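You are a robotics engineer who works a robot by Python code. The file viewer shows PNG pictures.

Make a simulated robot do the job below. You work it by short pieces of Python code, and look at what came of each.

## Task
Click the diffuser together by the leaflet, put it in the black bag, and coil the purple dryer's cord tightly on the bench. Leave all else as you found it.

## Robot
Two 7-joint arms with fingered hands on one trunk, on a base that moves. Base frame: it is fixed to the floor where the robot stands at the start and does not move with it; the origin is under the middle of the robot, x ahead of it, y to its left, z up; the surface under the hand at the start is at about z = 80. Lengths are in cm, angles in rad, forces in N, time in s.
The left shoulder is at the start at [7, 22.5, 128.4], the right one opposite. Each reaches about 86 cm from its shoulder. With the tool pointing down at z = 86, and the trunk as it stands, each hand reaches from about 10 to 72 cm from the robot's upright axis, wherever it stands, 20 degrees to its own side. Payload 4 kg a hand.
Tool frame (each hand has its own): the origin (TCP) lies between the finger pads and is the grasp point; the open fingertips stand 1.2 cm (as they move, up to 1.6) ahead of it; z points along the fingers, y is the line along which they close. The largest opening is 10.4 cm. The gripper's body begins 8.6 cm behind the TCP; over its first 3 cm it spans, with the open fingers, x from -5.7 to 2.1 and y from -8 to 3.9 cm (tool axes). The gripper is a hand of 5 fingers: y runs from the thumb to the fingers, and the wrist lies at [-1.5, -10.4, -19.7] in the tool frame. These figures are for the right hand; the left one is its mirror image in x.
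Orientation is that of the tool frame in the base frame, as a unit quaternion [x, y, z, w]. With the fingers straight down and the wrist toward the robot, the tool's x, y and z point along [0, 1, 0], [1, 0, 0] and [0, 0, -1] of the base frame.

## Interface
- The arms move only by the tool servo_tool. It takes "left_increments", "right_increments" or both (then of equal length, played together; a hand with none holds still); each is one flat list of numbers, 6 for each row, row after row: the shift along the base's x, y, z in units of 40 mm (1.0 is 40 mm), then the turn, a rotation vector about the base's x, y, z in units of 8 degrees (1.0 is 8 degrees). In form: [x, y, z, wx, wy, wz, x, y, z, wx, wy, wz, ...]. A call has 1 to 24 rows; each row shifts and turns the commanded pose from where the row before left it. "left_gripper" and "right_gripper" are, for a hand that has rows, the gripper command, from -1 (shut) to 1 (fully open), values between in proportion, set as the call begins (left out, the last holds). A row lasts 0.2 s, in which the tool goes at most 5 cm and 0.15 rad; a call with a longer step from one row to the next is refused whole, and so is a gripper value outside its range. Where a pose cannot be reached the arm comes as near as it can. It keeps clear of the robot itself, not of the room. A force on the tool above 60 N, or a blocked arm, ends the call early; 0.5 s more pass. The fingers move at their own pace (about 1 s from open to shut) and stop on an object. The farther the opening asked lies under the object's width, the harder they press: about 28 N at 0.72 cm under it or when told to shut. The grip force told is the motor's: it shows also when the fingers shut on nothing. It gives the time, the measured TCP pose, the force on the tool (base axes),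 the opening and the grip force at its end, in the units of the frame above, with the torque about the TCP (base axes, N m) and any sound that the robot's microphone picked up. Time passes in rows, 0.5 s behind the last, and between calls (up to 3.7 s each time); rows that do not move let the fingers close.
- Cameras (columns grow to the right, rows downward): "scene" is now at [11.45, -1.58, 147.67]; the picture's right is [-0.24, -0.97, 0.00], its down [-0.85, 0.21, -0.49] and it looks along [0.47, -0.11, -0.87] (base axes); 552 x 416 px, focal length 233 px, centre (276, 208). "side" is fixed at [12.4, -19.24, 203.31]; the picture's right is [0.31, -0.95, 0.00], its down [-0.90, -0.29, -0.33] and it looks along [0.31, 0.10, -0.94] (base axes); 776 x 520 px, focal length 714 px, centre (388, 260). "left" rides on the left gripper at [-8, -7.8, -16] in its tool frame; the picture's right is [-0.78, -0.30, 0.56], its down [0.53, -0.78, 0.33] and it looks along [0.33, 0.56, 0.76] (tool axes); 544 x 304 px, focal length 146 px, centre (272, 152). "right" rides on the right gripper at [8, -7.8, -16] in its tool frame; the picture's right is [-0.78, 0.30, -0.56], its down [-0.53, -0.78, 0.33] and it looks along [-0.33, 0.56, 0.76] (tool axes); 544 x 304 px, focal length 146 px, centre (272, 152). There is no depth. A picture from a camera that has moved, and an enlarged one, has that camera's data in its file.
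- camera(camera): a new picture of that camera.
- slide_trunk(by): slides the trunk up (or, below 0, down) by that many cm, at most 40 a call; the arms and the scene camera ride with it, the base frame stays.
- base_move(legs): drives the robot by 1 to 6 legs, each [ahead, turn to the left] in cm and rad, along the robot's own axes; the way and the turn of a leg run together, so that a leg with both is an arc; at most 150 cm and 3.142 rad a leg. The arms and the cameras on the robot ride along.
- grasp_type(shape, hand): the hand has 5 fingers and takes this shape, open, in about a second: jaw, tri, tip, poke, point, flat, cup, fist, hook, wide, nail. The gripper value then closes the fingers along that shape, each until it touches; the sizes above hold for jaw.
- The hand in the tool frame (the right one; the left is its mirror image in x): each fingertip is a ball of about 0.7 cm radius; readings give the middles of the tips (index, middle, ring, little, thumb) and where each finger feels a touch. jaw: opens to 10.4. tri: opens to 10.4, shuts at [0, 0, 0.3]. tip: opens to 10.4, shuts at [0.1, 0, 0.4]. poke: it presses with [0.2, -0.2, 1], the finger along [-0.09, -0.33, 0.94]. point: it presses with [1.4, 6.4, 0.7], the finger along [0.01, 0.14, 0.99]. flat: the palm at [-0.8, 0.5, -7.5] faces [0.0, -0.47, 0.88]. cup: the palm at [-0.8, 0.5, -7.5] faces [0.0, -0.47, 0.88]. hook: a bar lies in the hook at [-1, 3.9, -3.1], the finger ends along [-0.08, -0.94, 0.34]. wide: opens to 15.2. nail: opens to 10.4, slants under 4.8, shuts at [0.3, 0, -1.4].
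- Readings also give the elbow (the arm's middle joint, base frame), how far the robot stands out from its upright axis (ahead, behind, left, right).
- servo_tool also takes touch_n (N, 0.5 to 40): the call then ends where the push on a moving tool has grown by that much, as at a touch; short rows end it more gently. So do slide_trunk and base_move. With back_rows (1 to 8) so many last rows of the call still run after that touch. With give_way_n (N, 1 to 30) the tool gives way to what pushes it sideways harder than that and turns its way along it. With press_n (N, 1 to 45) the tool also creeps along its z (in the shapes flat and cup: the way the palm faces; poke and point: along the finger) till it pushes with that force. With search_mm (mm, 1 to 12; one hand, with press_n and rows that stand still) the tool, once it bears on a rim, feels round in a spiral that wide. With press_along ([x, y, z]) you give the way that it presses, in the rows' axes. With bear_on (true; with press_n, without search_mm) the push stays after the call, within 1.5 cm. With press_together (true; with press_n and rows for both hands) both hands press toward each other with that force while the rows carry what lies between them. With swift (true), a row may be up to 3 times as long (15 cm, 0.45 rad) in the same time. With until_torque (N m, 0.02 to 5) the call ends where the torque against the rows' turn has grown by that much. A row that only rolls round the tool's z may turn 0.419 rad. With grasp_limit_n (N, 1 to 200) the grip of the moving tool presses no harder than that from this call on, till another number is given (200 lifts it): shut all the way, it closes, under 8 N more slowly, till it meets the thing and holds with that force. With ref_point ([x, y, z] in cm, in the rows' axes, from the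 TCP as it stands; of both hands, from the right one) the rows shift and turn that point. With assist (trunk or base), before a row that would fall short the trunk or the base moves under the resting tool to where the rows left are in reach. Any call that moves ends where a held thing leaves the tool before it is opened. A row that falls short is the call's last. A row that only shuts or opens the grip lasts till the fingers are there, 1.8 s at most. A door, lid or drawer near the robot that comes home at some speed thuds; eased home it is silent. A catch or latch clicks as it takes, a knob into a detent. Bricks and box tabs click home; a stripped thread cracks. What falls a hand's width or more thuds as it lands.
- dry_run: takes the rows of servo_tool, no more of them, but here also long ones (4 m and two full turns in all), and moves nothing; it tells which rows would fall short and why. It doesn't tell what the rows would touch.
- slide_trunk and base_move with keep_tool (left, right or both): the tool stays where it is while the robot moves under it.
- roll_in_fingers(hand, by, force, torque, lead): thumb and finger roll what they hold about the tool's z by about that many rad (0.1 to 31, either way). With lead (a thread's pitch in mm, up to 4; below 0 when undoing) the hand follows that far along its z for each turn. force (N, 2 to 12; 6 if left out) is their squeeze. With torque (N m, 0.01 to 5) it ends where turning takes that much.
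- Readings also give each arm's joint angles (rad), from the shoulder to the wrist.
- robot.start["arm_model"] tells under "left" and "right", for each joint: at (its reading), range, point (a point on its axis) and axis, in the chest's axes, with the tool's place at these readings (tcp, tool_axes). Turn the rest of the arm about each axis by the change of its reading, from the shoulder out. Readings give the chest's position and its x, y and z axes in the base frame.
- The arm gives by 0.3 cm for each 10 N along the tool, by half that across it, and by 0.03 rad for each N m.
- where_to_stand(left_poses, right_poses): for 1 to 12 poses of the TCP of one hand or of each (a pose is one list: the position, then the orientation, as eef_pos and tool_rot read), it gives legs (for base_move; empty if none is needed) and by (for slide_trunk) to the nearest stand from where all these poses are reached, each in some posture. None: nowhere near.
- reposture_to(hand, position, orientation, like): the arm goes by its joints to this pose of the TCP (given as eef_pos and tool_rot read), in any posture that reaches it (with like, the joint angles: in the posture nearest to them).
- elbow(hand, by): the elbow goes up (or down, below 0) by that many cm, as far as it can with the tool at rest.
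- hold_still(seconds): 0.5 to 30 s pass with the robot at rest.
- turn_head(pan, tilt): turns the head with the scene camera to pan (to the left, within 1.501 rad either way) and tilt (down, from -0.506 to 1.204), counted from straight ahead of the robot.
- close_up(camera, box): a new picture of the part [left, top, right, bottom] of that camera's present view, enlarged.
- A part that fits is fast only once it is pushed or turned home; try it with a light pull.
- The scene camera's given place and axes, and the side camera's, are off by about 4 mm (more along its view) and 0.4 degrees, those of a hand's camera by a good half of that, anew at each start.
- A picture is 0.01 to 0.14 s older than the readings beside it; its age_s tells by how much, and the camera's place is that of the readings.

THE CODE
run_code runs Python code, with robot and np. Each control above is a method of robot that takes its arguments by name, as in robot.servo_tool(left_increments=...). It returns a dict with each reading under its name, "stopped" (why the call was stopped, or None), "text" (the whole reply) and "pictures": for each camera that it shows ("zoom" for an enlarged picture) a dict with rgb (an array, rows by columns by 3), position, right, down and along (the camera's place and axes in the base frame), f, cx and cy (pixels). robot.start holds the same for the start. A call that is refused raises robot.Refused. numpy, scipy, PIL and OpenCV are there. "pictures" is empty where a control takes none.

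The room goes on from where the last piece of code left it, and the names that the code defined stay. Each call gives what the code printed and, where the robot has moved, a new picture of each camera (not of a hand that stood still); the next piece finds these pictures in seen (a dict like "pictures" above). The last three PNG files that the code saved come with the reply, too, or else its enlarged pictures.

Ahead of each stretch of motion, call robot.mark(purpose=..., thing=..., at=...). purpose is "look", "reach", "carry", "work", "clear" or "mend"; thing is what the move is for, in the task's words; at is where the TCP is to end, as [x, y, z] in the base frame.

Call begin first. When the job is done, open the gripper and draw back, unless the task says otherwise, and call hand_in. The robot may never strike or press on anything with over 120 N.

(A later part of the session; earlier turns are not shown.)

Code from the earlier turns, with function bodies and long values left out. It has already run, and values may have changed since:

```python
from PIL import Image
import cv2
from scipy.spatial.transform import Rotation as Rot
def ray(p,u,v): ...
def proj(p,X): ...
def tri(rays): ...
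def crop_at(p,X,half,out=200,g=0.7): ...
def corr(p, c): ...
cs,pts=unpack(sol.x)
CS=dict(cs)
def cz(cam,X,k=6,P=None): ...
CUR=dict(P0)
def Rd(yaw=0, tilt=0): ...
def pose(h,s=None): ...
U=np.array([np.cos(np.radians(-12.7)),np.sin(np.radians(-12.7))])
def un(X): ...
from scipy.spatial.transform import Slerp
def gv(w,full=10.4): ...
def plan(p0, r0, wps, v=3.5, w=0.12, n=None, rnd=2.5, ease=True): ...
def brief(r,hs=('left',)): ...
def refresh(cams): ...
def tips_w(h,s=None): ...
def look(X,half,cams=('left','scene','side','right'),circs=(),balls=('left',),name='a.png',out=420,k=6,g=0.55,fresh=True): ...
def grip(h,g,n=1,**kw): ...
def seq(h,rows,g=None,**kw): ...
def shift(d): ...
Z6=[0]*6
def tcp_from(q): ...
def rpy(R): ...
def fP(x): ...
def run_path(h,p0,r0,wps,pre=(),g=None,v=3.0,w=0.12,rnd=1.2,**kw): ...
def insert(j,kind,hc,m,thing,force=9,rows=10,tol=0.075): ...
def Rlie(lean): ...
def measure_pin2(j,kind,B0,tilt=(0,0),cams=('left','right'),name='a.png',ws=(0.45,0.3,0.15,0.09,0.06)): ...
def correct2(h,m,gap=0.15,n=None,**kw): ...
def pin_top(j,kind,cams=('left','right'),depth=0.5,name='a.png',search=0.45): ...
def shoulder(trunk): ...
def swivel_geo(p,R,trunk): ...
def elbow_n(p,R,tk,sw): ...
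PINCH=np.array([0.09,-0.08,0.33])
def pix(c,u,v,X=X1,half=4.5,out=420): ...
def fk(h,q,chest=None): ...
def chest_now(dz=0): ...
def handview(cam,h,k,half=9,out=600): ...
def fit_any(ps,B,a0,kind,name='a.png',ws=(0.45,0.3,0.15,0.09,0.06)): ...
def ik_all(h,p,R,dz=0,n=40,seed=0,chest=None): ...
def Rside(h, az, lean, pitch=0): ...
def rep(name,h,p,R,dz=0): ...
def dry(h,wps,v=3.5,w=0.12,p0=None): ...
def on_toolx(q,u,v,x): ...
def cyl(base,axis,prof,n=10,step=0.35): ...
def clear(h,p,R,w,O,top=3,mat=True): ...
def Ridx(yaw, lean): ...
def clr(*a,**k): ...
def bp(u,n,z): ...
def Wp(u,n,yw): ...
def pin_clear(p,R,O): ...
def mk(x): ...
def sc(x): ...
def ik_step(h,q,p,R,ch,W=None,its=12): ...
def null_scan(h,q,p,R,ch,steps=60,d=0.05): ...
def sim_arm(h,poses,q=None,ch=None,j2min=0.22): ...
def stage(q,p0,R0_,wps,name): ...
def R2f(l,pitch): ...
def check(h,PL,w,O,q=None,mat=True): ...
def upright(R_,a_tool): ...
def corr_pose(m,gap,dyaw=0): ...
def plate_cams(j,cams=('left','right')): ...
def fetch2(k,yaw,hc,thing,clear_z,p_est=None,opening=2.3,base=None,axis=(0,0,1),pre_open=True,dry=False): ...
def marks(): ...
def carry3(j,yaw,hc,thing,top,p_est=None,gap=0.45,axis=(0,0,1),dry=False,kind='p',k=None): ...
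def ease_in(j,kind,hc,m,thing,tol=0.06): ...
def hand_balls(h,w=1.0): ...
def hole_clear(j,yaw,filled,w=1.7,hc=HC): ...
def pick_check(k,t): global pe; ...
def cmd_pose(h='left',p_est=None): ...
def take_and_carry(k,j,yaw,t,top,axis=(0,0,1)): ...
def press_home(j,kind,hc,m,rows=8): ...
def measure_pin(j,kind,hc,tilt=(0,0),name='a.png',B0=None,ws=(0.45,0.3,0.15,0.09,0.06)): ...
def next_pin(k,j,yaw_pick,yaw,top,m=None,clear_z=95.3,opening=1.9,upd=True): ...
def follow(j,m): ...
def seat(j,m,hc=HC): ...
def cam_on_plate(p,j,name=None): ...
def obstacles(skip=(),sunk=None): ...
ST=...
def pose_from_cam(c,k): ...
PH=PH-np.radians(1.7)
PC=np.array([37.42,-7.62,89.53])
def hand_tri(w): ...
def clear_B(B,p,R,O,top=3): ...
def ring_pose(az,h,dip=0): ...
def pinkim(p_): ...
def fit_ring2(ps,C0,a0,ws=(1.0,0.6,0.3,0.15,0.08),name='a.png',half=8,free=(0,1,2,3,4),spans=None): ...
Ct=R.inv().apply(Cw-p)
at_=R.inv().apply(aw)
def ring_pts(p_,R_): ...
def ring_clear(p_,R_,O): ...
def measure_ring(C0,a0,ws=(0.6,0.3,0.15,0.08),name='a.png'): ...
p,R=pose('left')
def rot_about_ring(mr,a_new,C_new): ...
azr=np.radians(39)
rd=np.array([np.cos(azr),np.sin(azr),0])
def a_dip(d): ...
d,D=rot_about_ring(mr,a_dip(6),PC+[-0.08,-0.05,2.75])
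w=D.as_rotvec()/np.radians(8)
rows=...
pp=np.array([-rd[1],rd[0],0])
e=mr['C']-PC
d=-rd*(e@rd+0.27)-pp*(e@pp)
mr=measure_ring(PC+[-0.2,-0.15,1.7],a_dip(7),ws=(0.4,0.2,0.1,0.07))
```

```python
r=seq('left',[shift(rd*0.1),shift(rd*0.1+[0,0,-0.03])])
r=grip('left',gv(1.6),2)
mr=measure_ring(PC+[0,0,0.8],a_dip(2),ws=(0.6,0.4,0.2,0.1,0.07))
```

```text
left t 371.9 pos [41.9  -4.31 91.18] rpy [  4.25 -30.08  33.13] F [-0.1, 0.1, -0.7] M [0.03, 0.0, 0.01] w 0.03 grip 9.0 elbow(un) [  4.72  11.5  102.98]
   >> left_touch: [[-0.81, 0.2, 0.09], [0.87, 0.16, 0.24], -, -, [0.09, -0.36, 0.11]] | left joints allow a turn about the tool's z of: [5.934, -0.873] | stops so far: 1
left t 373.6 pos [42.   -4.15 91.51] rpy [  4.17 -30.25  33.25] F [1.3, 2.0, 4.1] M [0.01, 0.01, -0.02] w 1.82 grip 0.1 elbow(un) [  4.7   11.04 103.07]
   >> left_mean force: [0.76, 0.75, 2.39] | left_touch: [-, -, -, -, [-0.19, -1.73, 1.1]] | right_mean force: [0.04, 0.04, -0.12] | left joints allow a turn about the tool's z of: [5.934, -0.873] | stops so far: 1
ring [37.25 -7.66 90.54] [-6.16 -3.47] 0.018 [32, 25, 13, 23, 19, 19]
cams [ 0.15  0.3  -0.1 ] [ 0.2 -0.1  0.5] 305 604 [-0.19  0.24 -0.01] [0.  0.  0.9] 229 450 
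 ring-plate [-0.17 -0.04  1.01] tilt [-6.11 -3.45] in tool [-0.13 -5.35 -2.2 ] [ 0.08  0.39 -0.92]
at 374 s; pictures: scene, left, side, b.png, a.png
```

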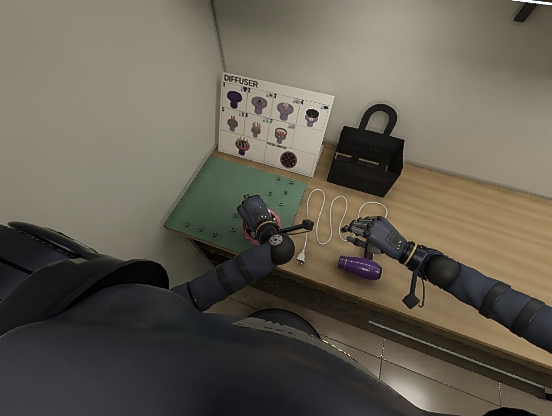

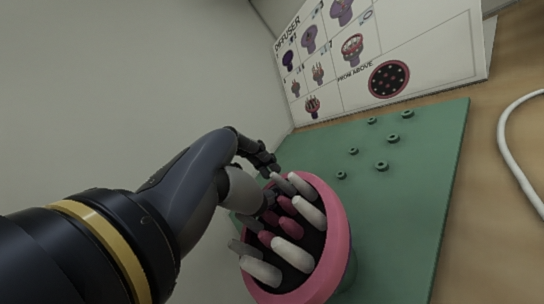

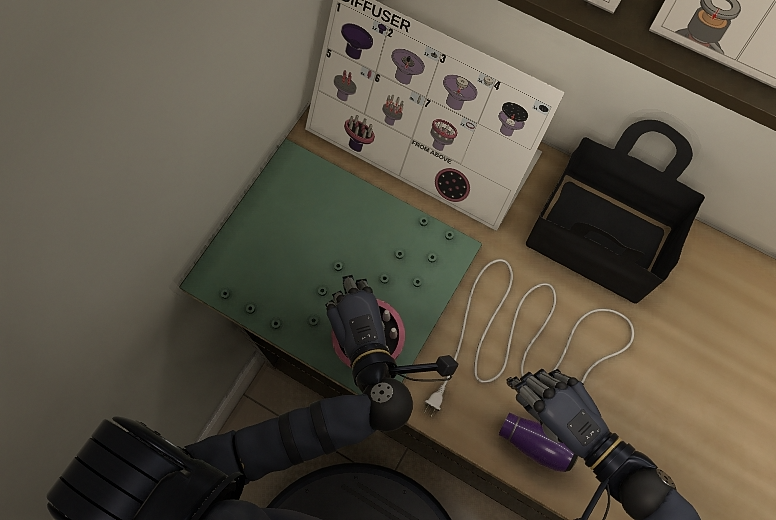

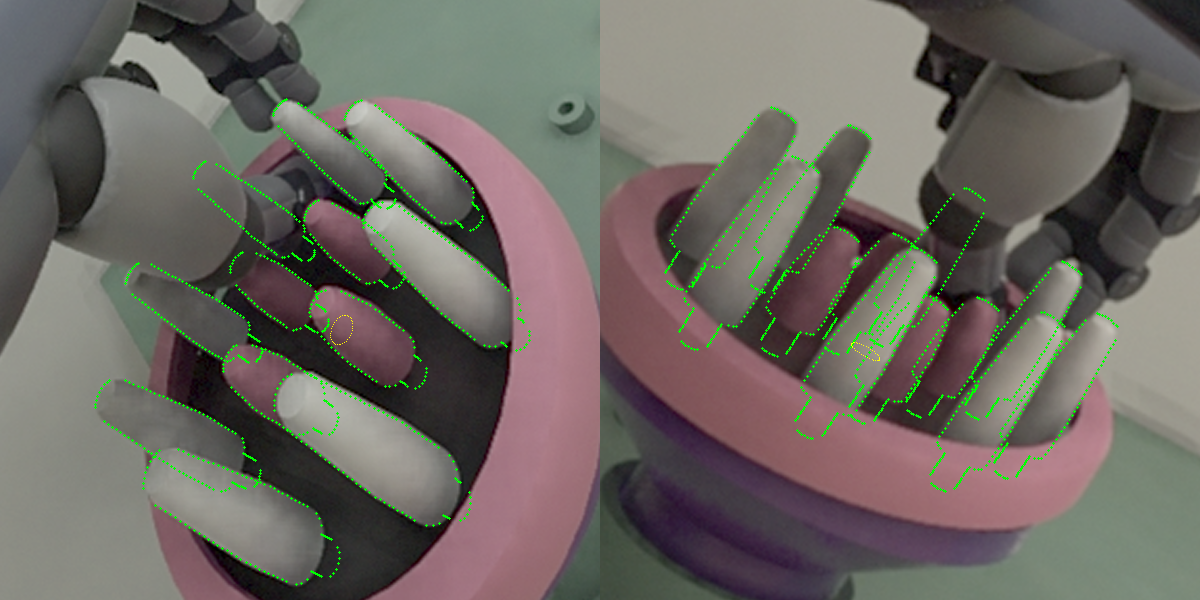

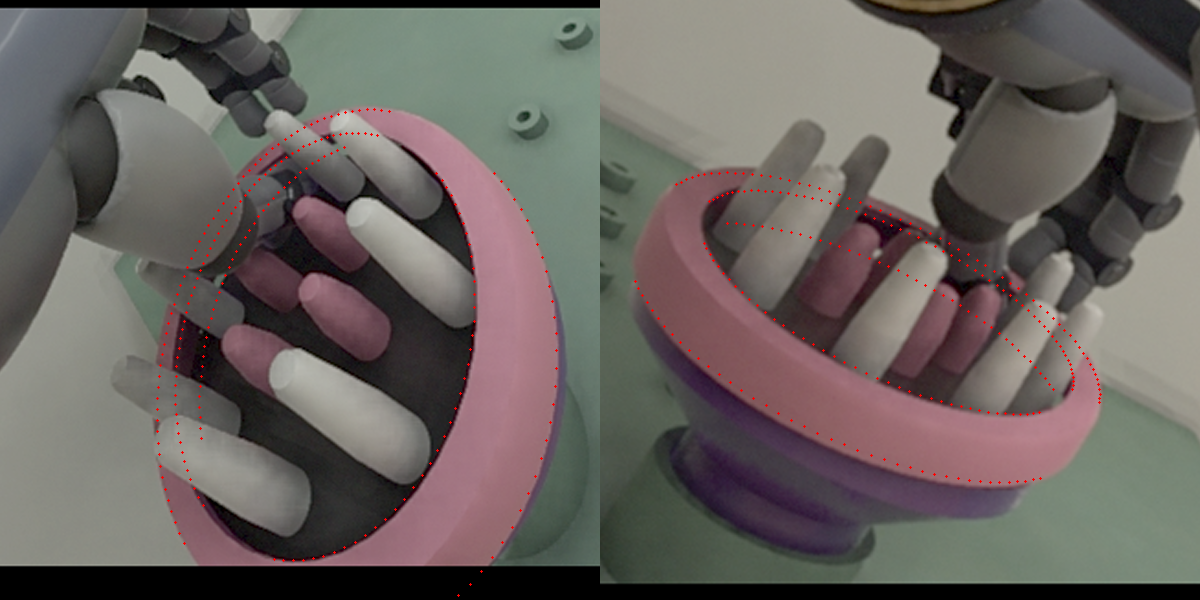

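```python
r=seq('left',[shift([0,0,0.35]),shift(-rd*0.15+[0,0,0.25]),shift(-rd*0.1+[0,0,0.1])],g=gv(2.8))
print(r['left_fingertips'],[(round(float(np.linalg.norm((t_-PC)[:2])),2),round(float(t_[2]-PC[2]),2)) for t_ in tips_w('left')[[0,1,4]]])
mr=measure_ring(PC+[0,0,0.8],a_dip(4),ws=(0.6,0.4,0.2,0.1,0.07))
```

```text
left t 374.7 pos [41.78 -4.36 92.09] rpy [  4.07 -30.39  33.43] F [2.3, 1.2, 5.3] M [-0.03, 0.03, 0.06] w 3.12 grip 0.1 elbow(un) [  4.99  11.32 102.94]
   >> left_touch: [-, -, -, -, [-0.46, -3.05, 1.16]] | left joints allow a turn about the tool's z of: [5.934, -0.873] | stops so far: 1
[[-0.91, 2.07, 0.41], [0.94, 2.16, 0.37], [2.54, -0.74, -5.48], [3.69, -0.77, -6.17], [-0.09, -2.74, 0.28]] [(7.48, 3.2), (7.56, 3.39), (3.23, 0.93)]
ring [37.51 -7.51 90.11] [-1.22 -1.53] 0.019 [37, 17, 10, 29, 25, 25]
cams [0.38 0.18 0.03] [ 0.1 -0.5  0.3] 313 584 [-0.35  0.23  0.05] [0.2 0.3 0.7] 274 460 
 ring-plate [0.09 0.11 0.58] tilt [-1.22 -1.53] in tool [-0.19 -5.58 -0.99] [ 0.06  0.48 -0.87]
at 375 s; pictures: scene, left, side, b.png, a.png
```

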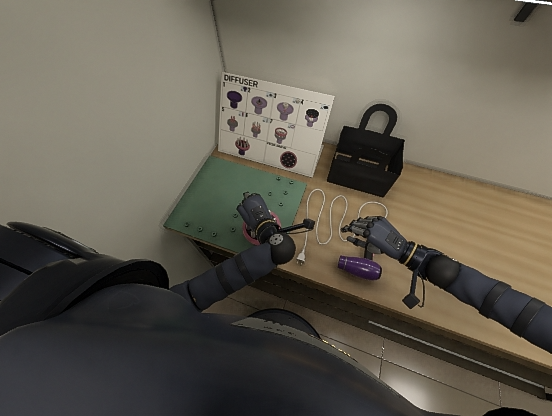

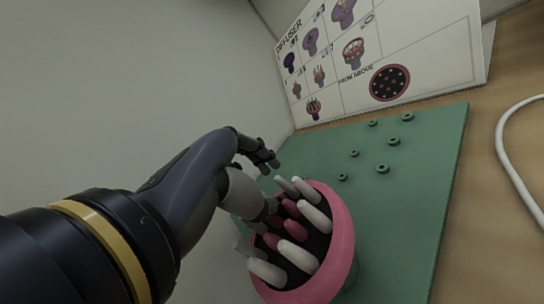

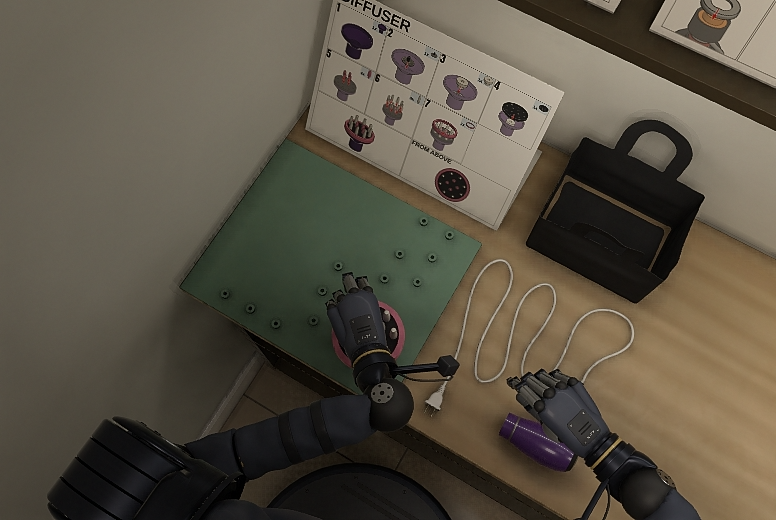

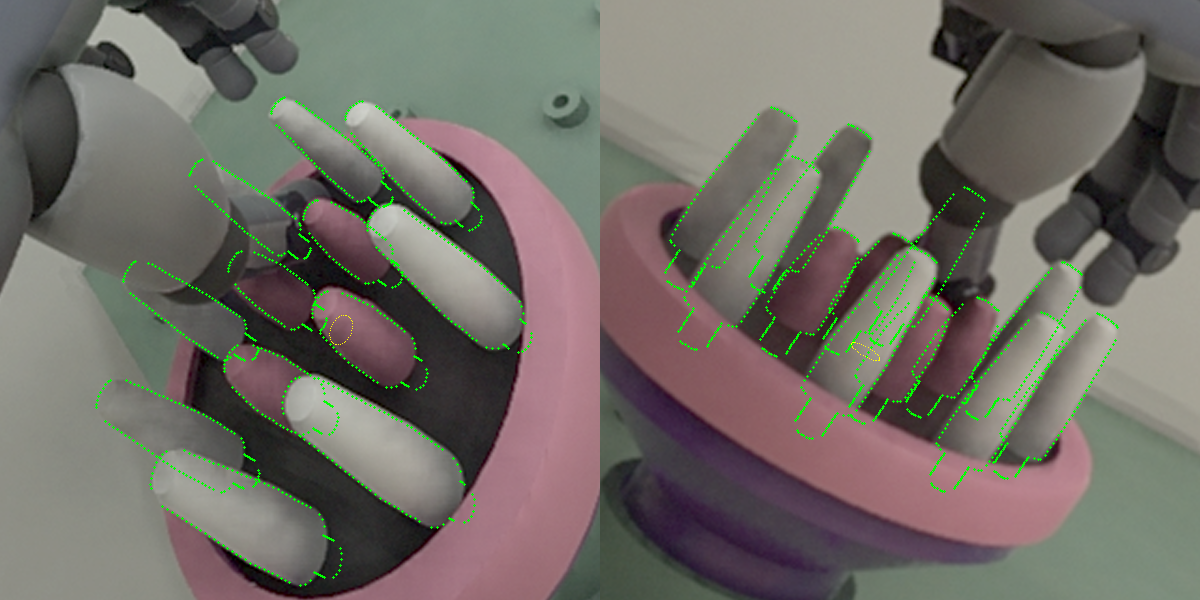

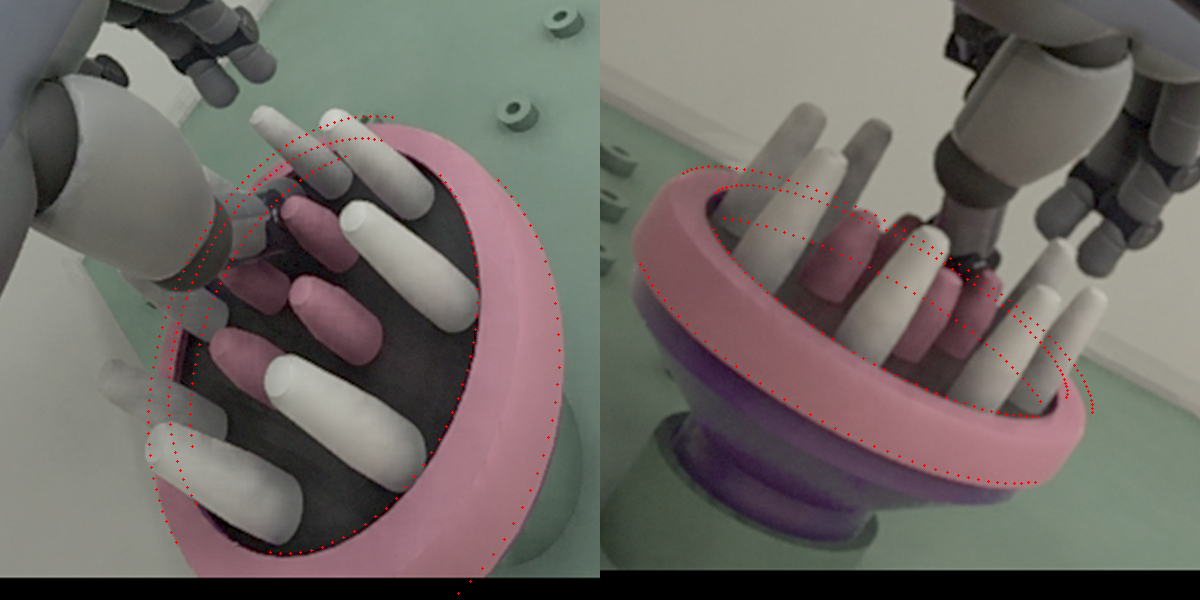

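```python
p,R=cmd_pose('left'); Rp=Rd(39); tp=PC+[0,0,2.3]-Rp.apply([0.05,0.0,0]); sl=Slerp([0,1],Rot.concatenate([R,Rp]))
wps=[(p+rd*0.3+[0,0,3.4],sl(0.25)),(tp+[1.5,1.2,3.9],sl(0.8)),(tp+[0,0,3.6],Rp)]
PL=plan(p,R,wps,2.5,0.12,None,1.0); O=obstacles(skip=('ring',)); print([clear_B(hand_tri(3.0),a,b,O,1)[0][:2] for a,b in PL],sim_arm('left',PL)[1].max(0))
robot.mark(purpose='work',thing='pink ring: press it home',at=list(map(float,tp-[0,0,0.9])))
r=run_path('left',p,R,wps,v=2.5,rnd=1.0)
r=seq('left',[Z6,Z6,Z6,shift([0,0,-0.6]),shift([0,0,-1.2]),shift([0,0,-1.2]),shift([0,0,-0.5])],g=gv(9.0),touch_n=3,grasp_limit_n=20)
print(r['left_fingertips'],[(round(float(np.linalg.norm((t_-PC)[:2])),2),round(float(t_[2]-PC[2]),2)) for t_ in tips_w('left')[[0,1,4]]])
refresh(['left','right'])
pw=cz('left',PC+[0,0,1],2.0); xl,n1,n2=cam_on_plate(pw,-1); pe,Re=tcp_from(corr(pw,xl)); print(pe-PC,n1,n2)
Z=look(PC+[0,0,1],8,cams=('left','right'),name='a.png',k=3,out=600)
```

```text
[(0.36, 'g0'), (0.59, 'g0'), (1.32, 'g0'), (2.0, 'g0'), (1.58, 'g0'), (1.5, 'g0'), (1.67, 'g0')] [  8.37  11.59 103.11   0.  ]
left t 376.6 pos [37.29 -7.87 95.51] rpy [ 0.16  0.2  38.82] F [0.6, -0.5, 0.4] M [0.0, -0.01, 0.01] w 2.67 grip 0.0 elbow(un) [  5.76   6.63 102.7 ]
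   >> left joints allow a turn about the tool's z of: [5.411, -0.349] | stops so far: 1
left t 379.6 pos [37.44 -7.82 92.04] rpy [ 0.31  0.15 38.82] F [0.0, 0.2, 0.2] M [0.0, 0.03, 0.02] w 8.95 grip 0.0 elbow(un) [  4.07   6.6  102.39]
   >> left joints allow a turn about the tool's z of: [5.585, -0.524] | stops so far: 1
[[-0.75, 5.14, 0.32], [0.89, 5.22, 0.42], [2.54, -0.74, -5.48], [3.69, -0.77, -6.17], [0.0, -5.35, 0.35]] [(5.11, 2.17), (5.16, 2.08), (5.46, 2.17)]
[-0.03 -0.15  2.38] 292 603
at 380 s; pictures: scene, left, side, a.png
```

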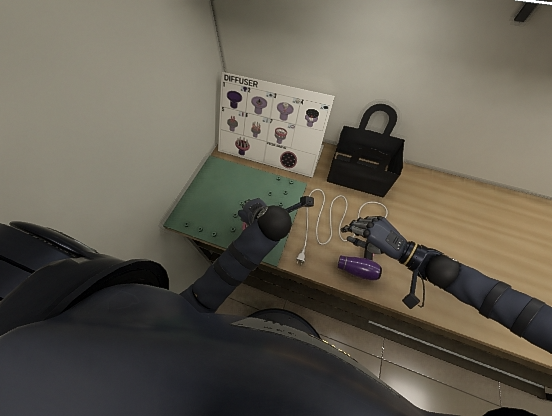

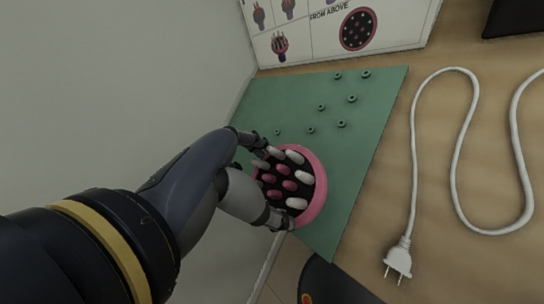

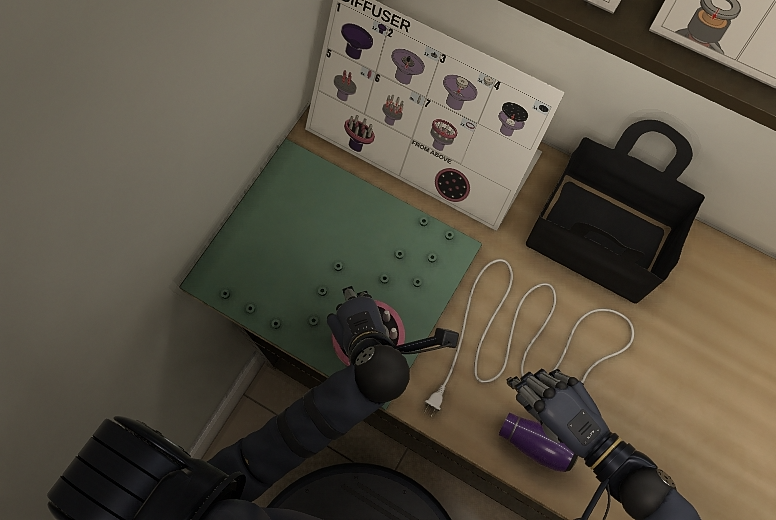

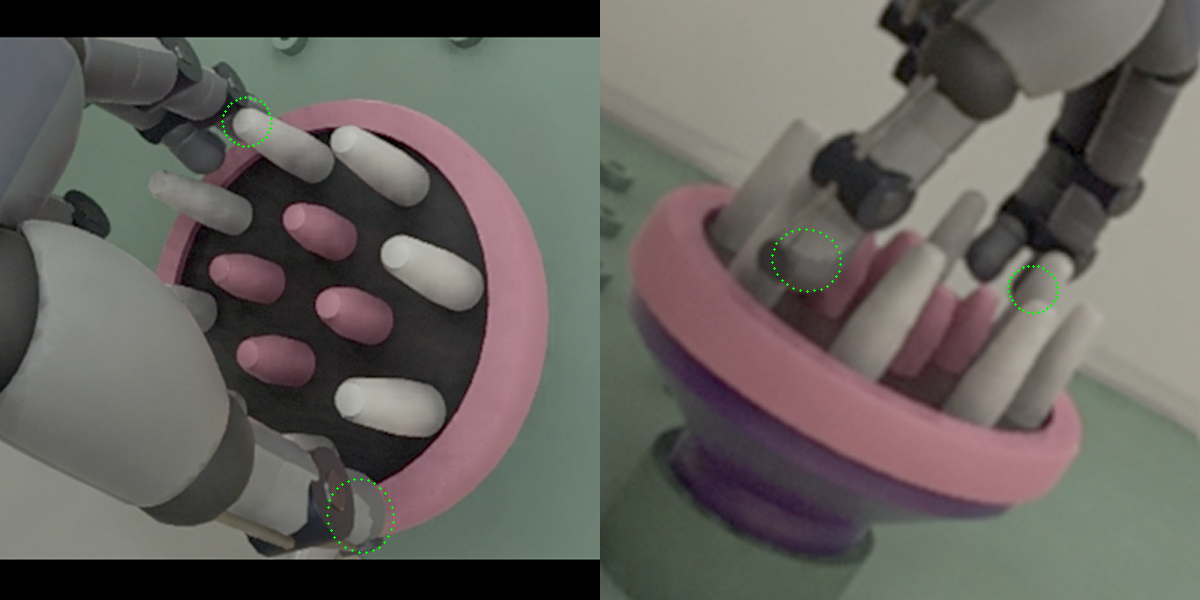

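```python
r=seq('left',[shift(rd*0.2+[0,0,-0.4]),shift([0,0,-0.3])]+[Z6]*9,press_n=16,press_along=[0,0,-1])
print(r['left_fingertips'])
mr=measure_ring(PC+[0,0,0.35],a_dip(0),ws=(0.4,0.2,0.1,0.07))
```

```text
left t 382.3 pos [37.58 -7.72 91.08] rpy [ 0.05 -0.36 38.82] F [-2.2, -0.1, 14.6] M [0.25, -0.12, 0.0] w 8.82 grip 0.0 elbow(un) [  3.72   6.97 102.5 ]
   >> left_mean force: [-1.92, -0.21, 16.66] | left_touch: [-, [1.11, 5.41, 1.24], -, -, [-0.02, -5.35, 0.91]] | right_mean force: [-0.12, -0.05, -0.08] | left joints allow a turn about the tool's z of: [5.585, -0.524] | heard: snap | stops so far: 1
[[-0.75, 5.14, 0.32], [0.88, 5.31, 0.39], [2.54, -0.74, -5.48], [3.69, -0.77, -6.17], [0.0, -5.35, 0.35]]
ring [37.4  -7.59 89.86] [0.32 0.03] 0.021 [7, 20, 23, 26, 22, 32]
cams [ 0.73  0.8  -0.05] [ 1.5 -1.4  0.1] 271 570 [-0.75  1.07 -0.28] [1.3 0.8 0.4] 236 426 
 ring-plate [-0.02  0.03  0.33] tilt [0.32 0.03] in tool [0.11 0.06 0.93] [ 0.01  0.05 -1.  ]
at 382 s; pictures: scene, left, side, b.png, a.png
```

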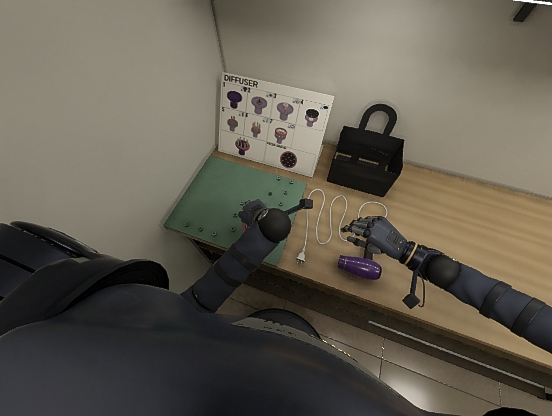

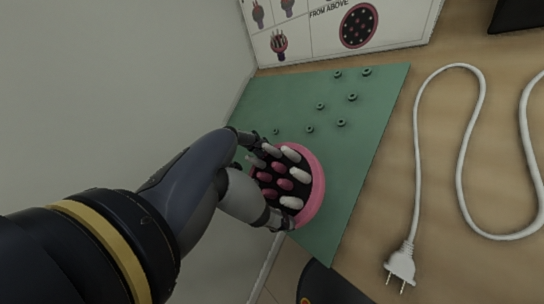

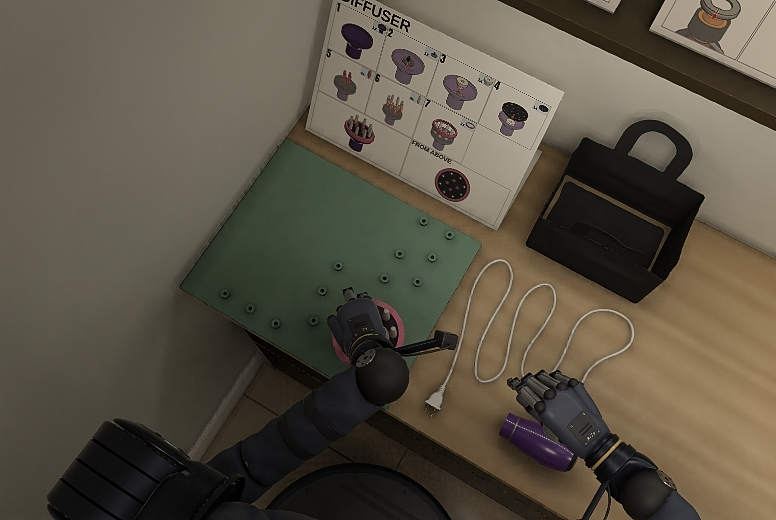

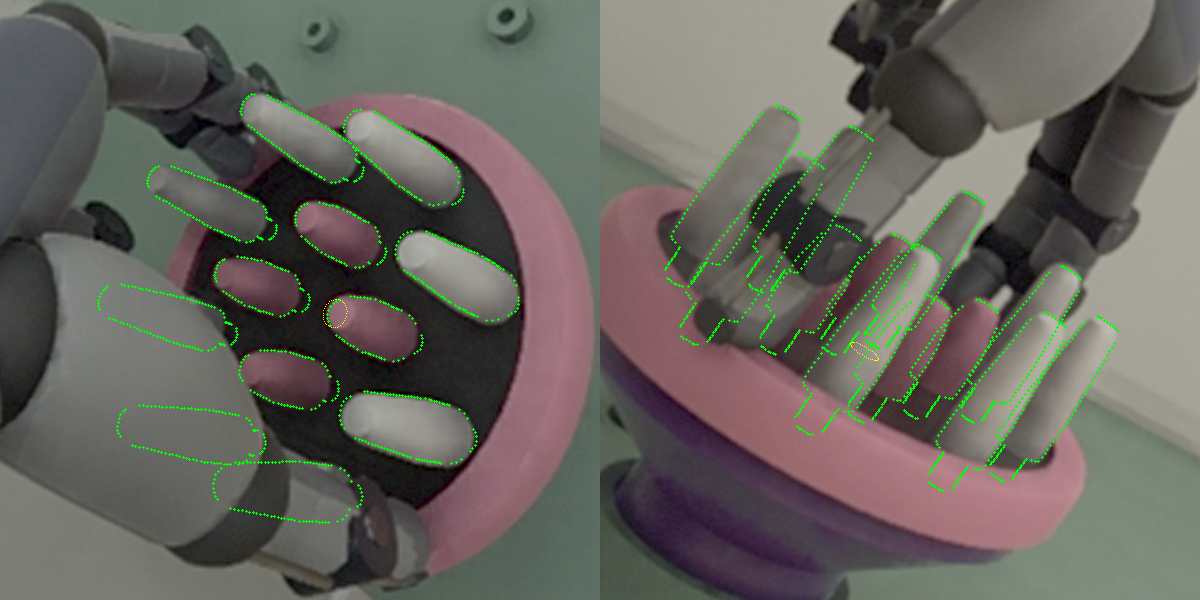

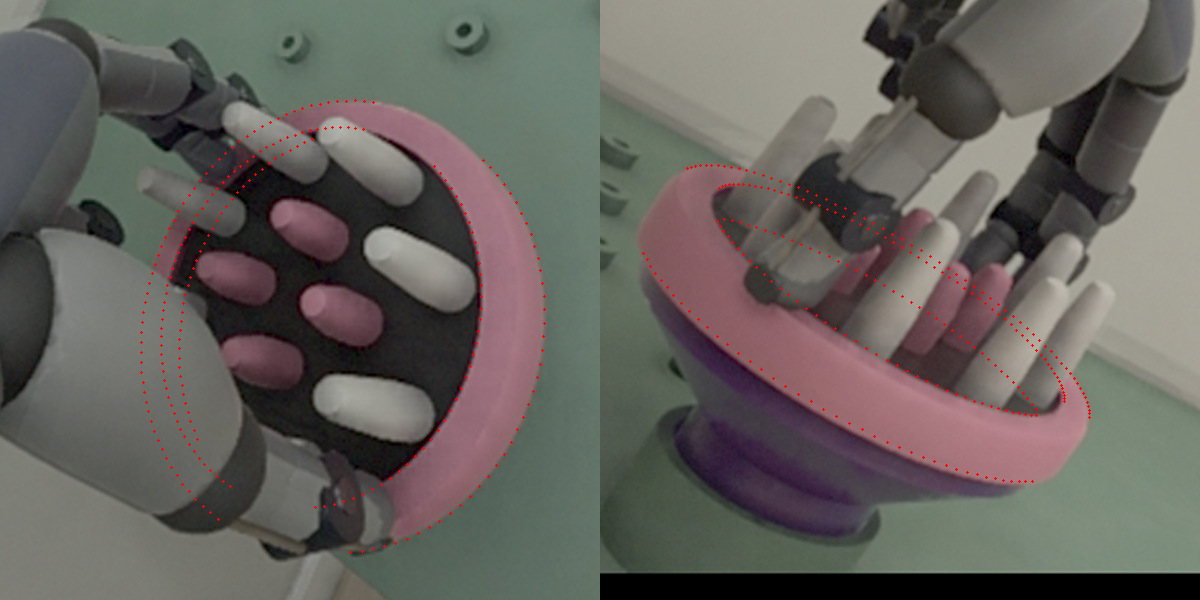

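```python
refresh(['side','scene','right','left'])
BG=np.array([70.5,-41.5,92.])
a=crop_at(cz('side',BG,2.6),BG,19,700,0.42); b=crop_at(cz('scene',BG,3.5),BG,19,700,0.42)
Image.fromarray(np.hstack([a['rgb'],b['rgb']])).save('a.png'); BGa,BGb=a,b
print(ST['text'])
```

```text
time_s: 382.3
left_eef_pos: [37.58, -7.72, 91.08]
left_tool_rot: [0.432, 0.902, 0.003, 0.001]
left_wrist_force: [-2.2, -0.1, 14.6]
left_mean force: [-1.92, -0.21, 16.66]
left_moment: [0.25, -0.12, 0.0]
left_gripper_width: 8.82
left_finger_force: 0.0
left_shape: tri
left_fingertips: [[-0.75, 5.14, 0.32], [0.88, 5.31, 0.39], [2.54, -0.74, -5.48], [3.69, -0.77, -6.17], [0.0, -5.35, 0.35]]
left_touch: [-, [1.11, 5.41, 1.24], -, -, [-0.02, -5.35, 0.91]]
left_joint angles: [-0.126, 0.072, -0.461, 2.044, -0.637, -1.709, 1.21]
left_elbow: [5.16, 5.98, 102.5]
right_eef_pos: [34.64, -32.22, 96.99]
right_tool_rot: [0.238, 0.893, 0.368, 0.1]
right_wrist_force: [-0.1, -0.8, 0.2]
right_mean force: [-0.12, -0.05, -0.08]
right_moment: [0.03, 0.02, 0.02]
right_gripper_width: 2.18
right_finger_force: 0.0
right_shape: tip
right_fingertips: [[-0.02, 1.8, 0.43], [-0.75, -0.39, -4.67], [-2.49, -0.72, -5.42], [-3.6, -0.78, -6.17], [0.01, -1.81, 0.32]]
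right_joint angles: [0.723, 0.956, -1.534, 1.754, 0.216, 0.471, 0.59]
right_elbow: [5.31, -68.34, 120.09]
left joints allow a turn about the tool's z of: [5.585, -0.524]
trunk travel left (down, up): [-84.9, 9.1]
robot x, y, heading: [-4.51, -16.52, -0.22]
stands out: [46.6, 27.0, 30.8, 55.3]
chest position: [-4.68, -16.52, 135.44]
chest axes: [[0.9761, -0.2175, 0.0014], [0.2175, 0.9761, 0.0008], [-0.0015, -0.0005, 1.0]]
head pan, tilt: [0.351, 1.051]
heard: snap
stops so far: 1
at 382 s; pictures: a.png
```

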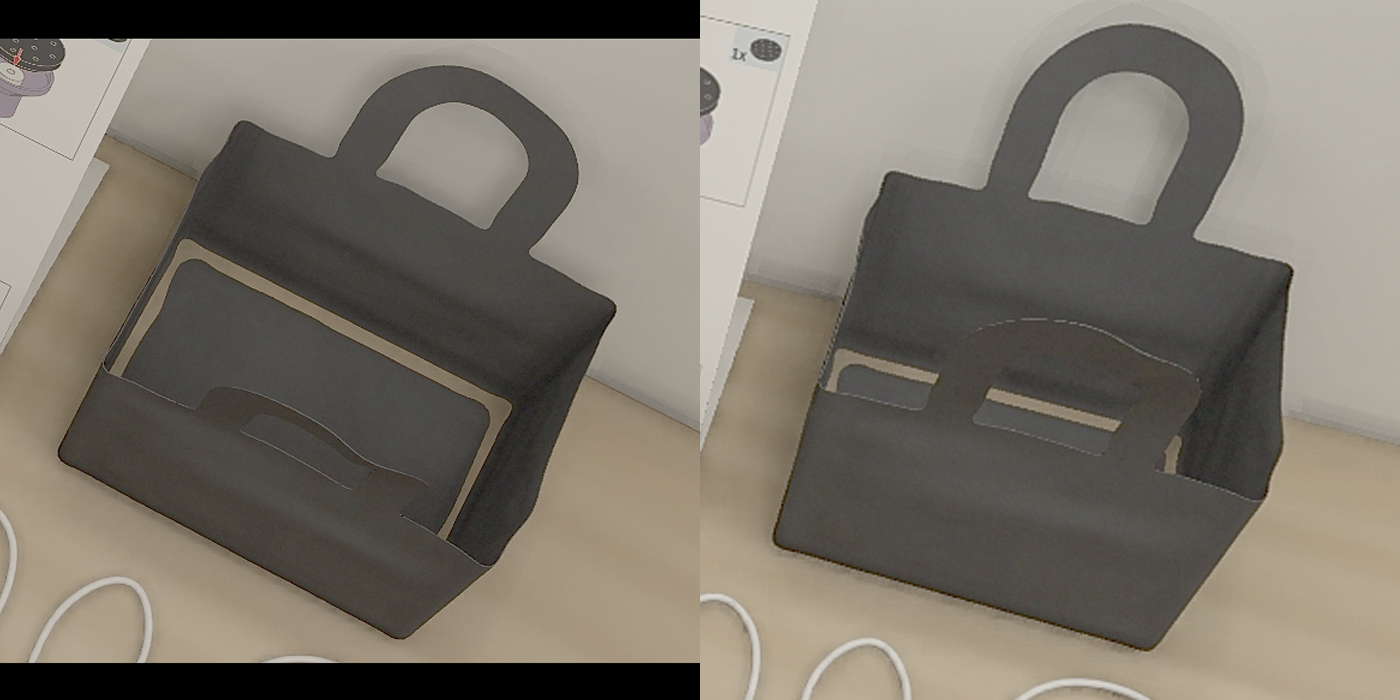

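```python
bag={}
for k,u1,u2 in[('rimBL',(243,122),(186,172)),('rimBR',(615,305),(593,267)),('rimFL',(105,370),(119,385)),('rimFR',(495,565),(565,498)),('hLb',(197,408),(225,408)),('hRb',(402,515),(457,470)),('hRtop',(428,485),(499,380)),('hTop',(300,405),(365,320)),('hLtop',(225,387),(270,335)),('botFL',(60,458),(75,545)),('botFR',(402,638),(452,650)),('bTop',(470,68),(445,24)),('inL',(240,431),(275,422)),('inR',(353,489),(404,455)),('floorBL',(182,239),(138,349)),('rimRm',(530,517),(582,445))]:
    X,e=tri([ray(BGa,*u1),ray(BGb,*u2)]); bag[k]=X; print(k,un(X),np.round(e,2))
```

```text
rimBL [ 86.48 -13.86  93.79] [0.14 0.14]
rimBR [ 86.51 -36.06  93.9 ] [0.07 0.07]
rimFL [ 68.96 -13.97  94.29] [0.14 0.14]
rimFR [ 69.65 -36.26  93.89] [0.03 0.03]
hLb [ 69.67 -19.28  93.9 ] [0.01 0.01]
hRb [ 69.79 -31.06  93.71] [0.02 0.02]
hRtop [ 68.01 -30.23 101.69] [0.2 0.2]
hTop [ 67.59 -23.3  103.62] [0.13 0.13]
hLtop [ 67.88 -19.79 101.09] [0.04 0.04]
botFL [ 69.45 -14.11  79.98] [0.02 0.02]
botFR [ 69.57 -36.08  80.03] [0.04 0.04]
bTop [ 87.83 -23.25 104.97] [0.56 0.56]
inL [ 69.67 -21.84  93.85] [0.05 0.05]
inR [ 69.7  -28.32  93.89] [0.06 0.06]
floorBL [ 86.   -14.07  80.09] [0.03 0.03]
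rimRm [ 72.66 -36.57  94.6 ] [0.12 0.12]
at 382 s; pictures: none, as the robot has not moved
```

```python
Kd=corr(CUR['side'],CS['side']); Kc=corr(CUR['scene'],CS['scene']); Kr=corr(CUR['right'],CS['right'])
for k,u1,u2 in[('leafTR',(564,92),(334.5,95.5)),('leafBR',(499,228),(318.5,177.5)),('leafBack',(543,151),(326,148))]:
    X,e=tri([ray(Kd,*u1),ray(Kc,*u2)]); bag[k]=X; print(k,un(X),np.round(e,2))
Image.fromarray((255*(np.asarray(CUR['right']['rgb'])/255.)**0.6).astype(np.uint8)).resize((1088,608),Image.BICUBIC).save('a.png')
zz=robot.close_up(camera='side',box=[500,0,776,185])['pictures']['zoom']
im=(255*(np.asarray(zz['rgb'])/255.)**0.5).astype(np.uint8); q=corr(zz,CS['side'])
for (u,z),col in(((72,135),(255,0,0)),((72,137),(0,255,0))):
    for n in np.arange(-45,-5,1.): cv2.circle(im,tuple(int(x) for x in proj(q,bp(u,n,z))),2,col,-1)
Image.fromarray(im).save('b.png')
im=cv2.resize((255*(np.asarray(CUR['right']['rgb'])/255.)**0.6).astype(np.uint8),(1088,608))
for (u,z),col in(((72,135),(255,0,0)),((72,137),(0,255,0))):
    for n in np.arange(-35,36,2.): cv2.circle(im,tuple(int(2*x) for x in proj(Kr,bp(u,n,z))),2,col,-1)
Image.fromarray(im).save('a.png')
```

```text
leafTR [ 83.76  -7.96 106.84] [0.04 0.04]
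leafBR [69.3  -9.35 81.27] [1.11 1.11]
leafBack [90.51 -8.41 76.56] [0.62 0.62]
at 382 s; pictures: b.png, a.png
```

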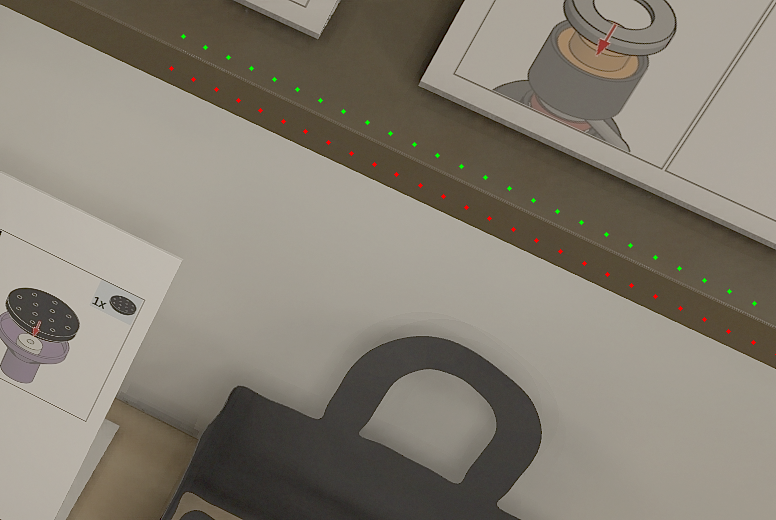

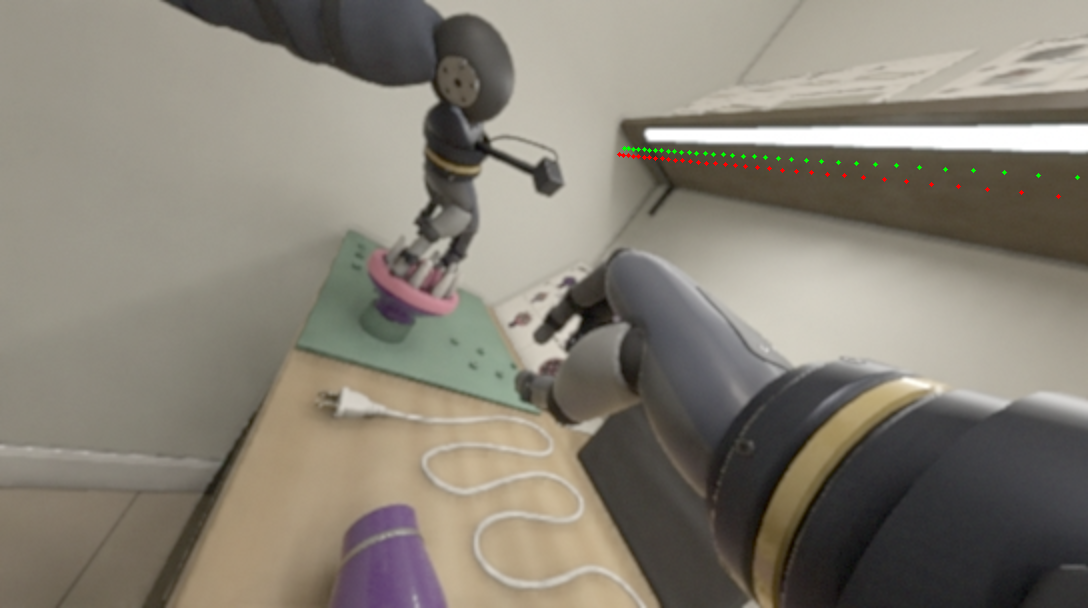

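```python
def line_uz(obs):
    A=[];b=[]
    for K,u,v_ in obs:
        o,d=ray(K,u,v_); o=un(np.array(o)); d=np.array([d[:2]@np.array(U),d[2]]); nn=np.array([-d[1],d[0]])/np.linalg.norm(d); A.append(nn); b.append(nn@[o[0],o[2]])
    return np.linalg.lstsq(np.array(A),np.array(b),rcond=None)[0]
print('front lower edge',line_uz([(q,400,190),(Kr,400,123/2),(Kr,500,120/2)]))
print('front upper edge',line_uz([(q,400,152),(Kr,400,112/2),(Kr,500,102/2)]))
for zz_ in(144,143,142,141):
    o,d=ray(Kr,450,147/2); s=(zz_-o[2])/d[2]; print(zz_,un(np.array(o)+s*d))
o,d=ray(Kr,450,233/2); print('back edge at u=90:',un(np.array(o)+d*(90-un(np.array(o))[0])/(d[:2]@np.array(U))))
```

```text
front lower edge [ 67.78 139.5 ]
front upper edge [ 67.72 141.43]
144 [ 77.13 -15.42 144.  ]
143 [ 75.95 -15.96 143.  ]
142 [ 74.77 -16.5  142.  ]
141 [ 73.58 -17.03 141.  ]
back edge at u=90: [ 90.   -18.53 139.26]
at 382 s; pictures: none, as the robot has not moved
```

```python
O=obstacles(skip=('ring','leaflet')); YG=np.degrees(PH)-22.5; print(YG)
Rq=Rd(YG); tq=PC+[0,0,1.2]-Rq.apply(PINCH)
for w in(4.7,5.8): print(clear_B(hand_balls('left',w),tq,Rq,O,5))
p,R=cmd_pose('left'); top_=tq+[0,0,5.0]
wps=[(p+[0,0,4.8],R),(top_,Rq)]
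PL=plan(p,R,wps,2.5,0.14,None,0.8); print(sim_arm('left',PL,j2min=0.05)[1].max(0))
robot.mark(purpose='reach',thing='diffuser',at=list(map(float,tq)))
r=run_path('left',p,R,wps,v=2.5,w=0.14,rnd=0.8)
r=robot.grasp_type(shape='tip',hand='left'); ST=r; brief(r)
r=grip('left',gv(5.8),1); print(r['left_fingertips'])
def locate_tcp(k=2.6):
    refresh(['left']); pw=cz('left',PC+[0,0,1],k); ims=[]; xl,n1,n2=cam_on_plate(pw,-1,name=ims); Image.fromarray(ims[0]).save('b.png'); pe,Re=tcp_from(corr(pw,xl)); print('tcp in plate frame',pe-PC,rpy(Re),n1,n2); return pe,Re
pe,Re=locate_tcp()
```

```text
-5.951087555900486
[(-0.11, 'g10', [0.0, -3.0, 0.3]), (-0.03, 'g7', [-0.4, 3.7, -2.3]), (0.0, 'g8', [0.0, 3.0, 0.4]), (0.16, 'g4', [-0.1, -3.5, -2.1]), (0.33, 'bowl', [-0.2, -3.4, 0.9])]
[(-0.03, 'g7', [-0.3, 3.9, -1.5]), (0.15, 'g4', [-0.1, -4.0, -2.1]), (0.3, 'bowl', [-0.2, -3.9, 0.9]), (0.42, 'g3', [0.0, -3.9, -1.4]), (0.43, 'g0', [0.0, 3.5, 0.4])]
[  5.06  17.69 104.86   0.  ]
left t 384.5 pos [37.42 -7.65 96.08] rpy [ 0.14  0.49 -6.16] F [-0.8, 0.2, -0.5] M [0.01, -0.03, -0.03] w 9.04 grip 0.0 elbow(un) [  3.8   17.98 104.8 ]
   >> left joints allow a turn about the tool's z of: [4.538, -1.047] | stops so far: 1
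left t 385.4 pos [37.4  -7.66 96.06] rpy [ 0.05  0.57 -6.  ] F [-0.3, -0.1, -0.7] M [0.01, 0.02, 0.02] w 9.81 grip 0.1 elbow(un) [  3.8   17.98 104.8 ]
   >> stops so far: 1
left t 386.9 pos [37.41 -7.66 96.05] rpy [ 0.05  0.57 -6.  ] F [0.8, -0.4, -0.1] M [-0.03, 0.0, -0.02] w 5.2 grip 0.0 elbow(un) [  3.8   17.98 104.8 ]
   >> left_mean force: [0.03, -0.01, -0.11] | right_mean force: [0.03, -0.04, -0.08] | left joints allow a turn about the tool's z of: [4.538, -1.047] | stops so far: 1
[[-0.02, 3.36, 0.4], [0.9, -0.42, -4.68], [2.53, -0.72, -5.58], [3.6, -0.88, -6.19], [-0.04, -3.33, 0.28]]
tcp in plate frame [-0.17 -0.1   6.24] [ 1.75 -1.11 -6.31] 435 687
at 387 s; pictures: scene, left, side, b.png
```

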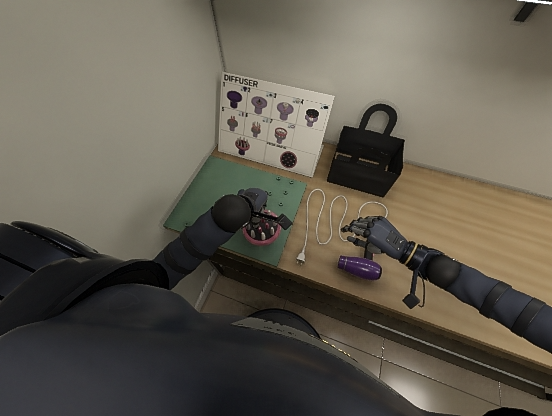

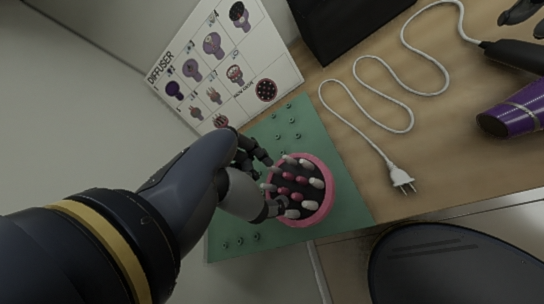

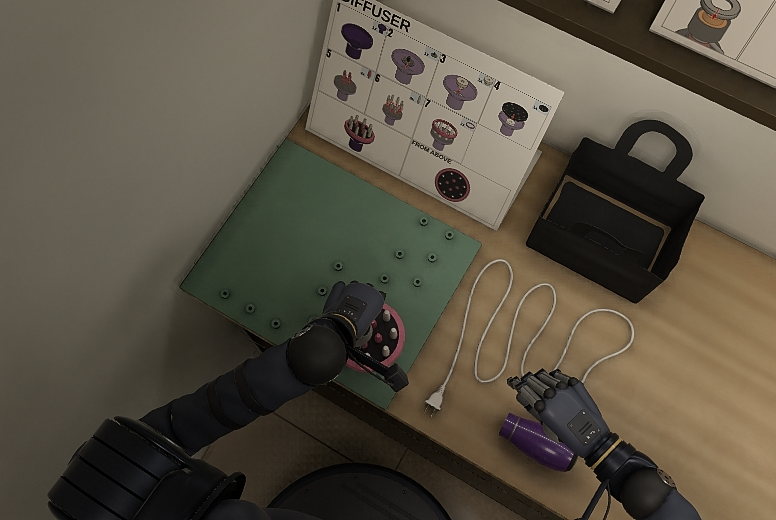

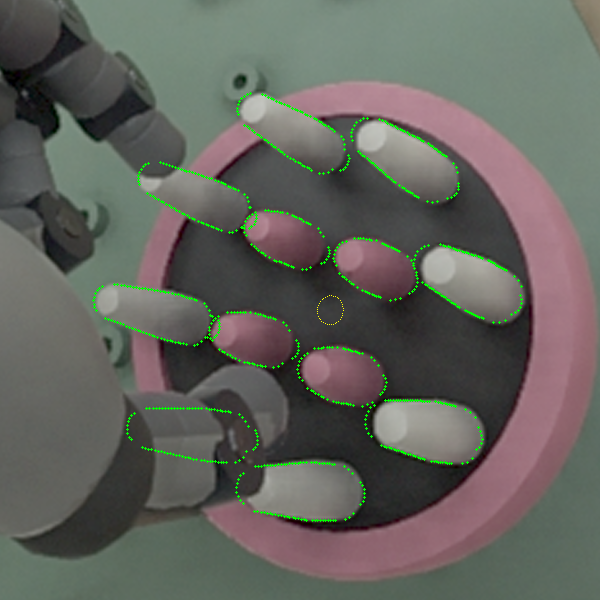

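```python
Rq=Rd(YG+1.0); tq=PC+[0,0,1.25]-Rq.apply(PINCH)
w=(Rq*Re.inv()).as_rotvec()*[0.5,0.5,1]; d=tq+[0,0,1.9]-pe
rows=[list(np.array([d[0]*f1,d[1]*f1,d[2]*f2])/4)+list(w/np.radians(8)*f1) for f1,f2 in((0.6,0.15),(0.4,0.35),(0,0.35),(0,0.15))]
r=seq('left',rows,g=gv(6.2),touch_n=3); print(r['left_fingertips'])
pe,Re=locate_tcp(); d=tq-pe; print(d)
if np.linalg.norm(d[:2])<0.4 and not r['stopped']:
    r=seq('left',[shift(d*[1,1,0.25]),shift(d*[0,0,0.4]),shift(d*[0,0,0.25]),shift(d*[0,0,0.1])],touch_n=3)
    pe,Re=locate_tcp(); print(tq-pe,Re.inv().apply(pts['g8']-pe),Re.inv().apply(pts['g10']-pe),r['left_fingertips'])
```

```text
left t 388.5 pos [37.68 -7.55 93.34] rpy [-0.54  1.28 -4.63] F [-1.5, 0.1, 1.0] M [-0.03, -0.03, -0.01] w 6.03 grip 0.1 elbow(un) [  3.16  17.08 104.72]
   >> left joints allow a turn about the tool's z of: [4.538, -1.222] | stops so far: 1
[[0.01, 3.66, 0.42], [0.9, -0.3, -4.67], [2.53, -0.72, -5.58], [3.6, -0.88, -6.19], [0.0, -3.92, 0.29]]
tcp in plate frame [ 0.13 -0.06  3.45] [ 1.15 -0.47 -4.97] 402 651
[-0.06 -0.04 -1.87]
left t 389.8 pos [37.67 -7.65 91.4 ] rpy [-0.62  1.19 -4.63] F [-1.0, -0.2, 0.3] M [0.03, 0.04, -0.01] w 6.03 grip 0.1 elbow(un) [  2.31  16.97 104.79]
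   >> left joints allow a turn about the tool's z of: [4.538, -1.047] | stops so far: 1
tcp in plate frame [ 0.17 -0.06  1.69] [ 1.37 -0.52 -5.07] 355 556
[-0.1  -0.04 -0.11] [-0.03  1.61  1.71] [ 0.03 -1.99  1.67] [[0.01, 3.66, 0.42], [0.9, -0.3, -4.67], [2.53, -0.72, -5.58], [3.6, -0.88, -6.19], [0.0, -3.92, 0.29]]
at 390 s; pictures: scene, left, side, b.png
```

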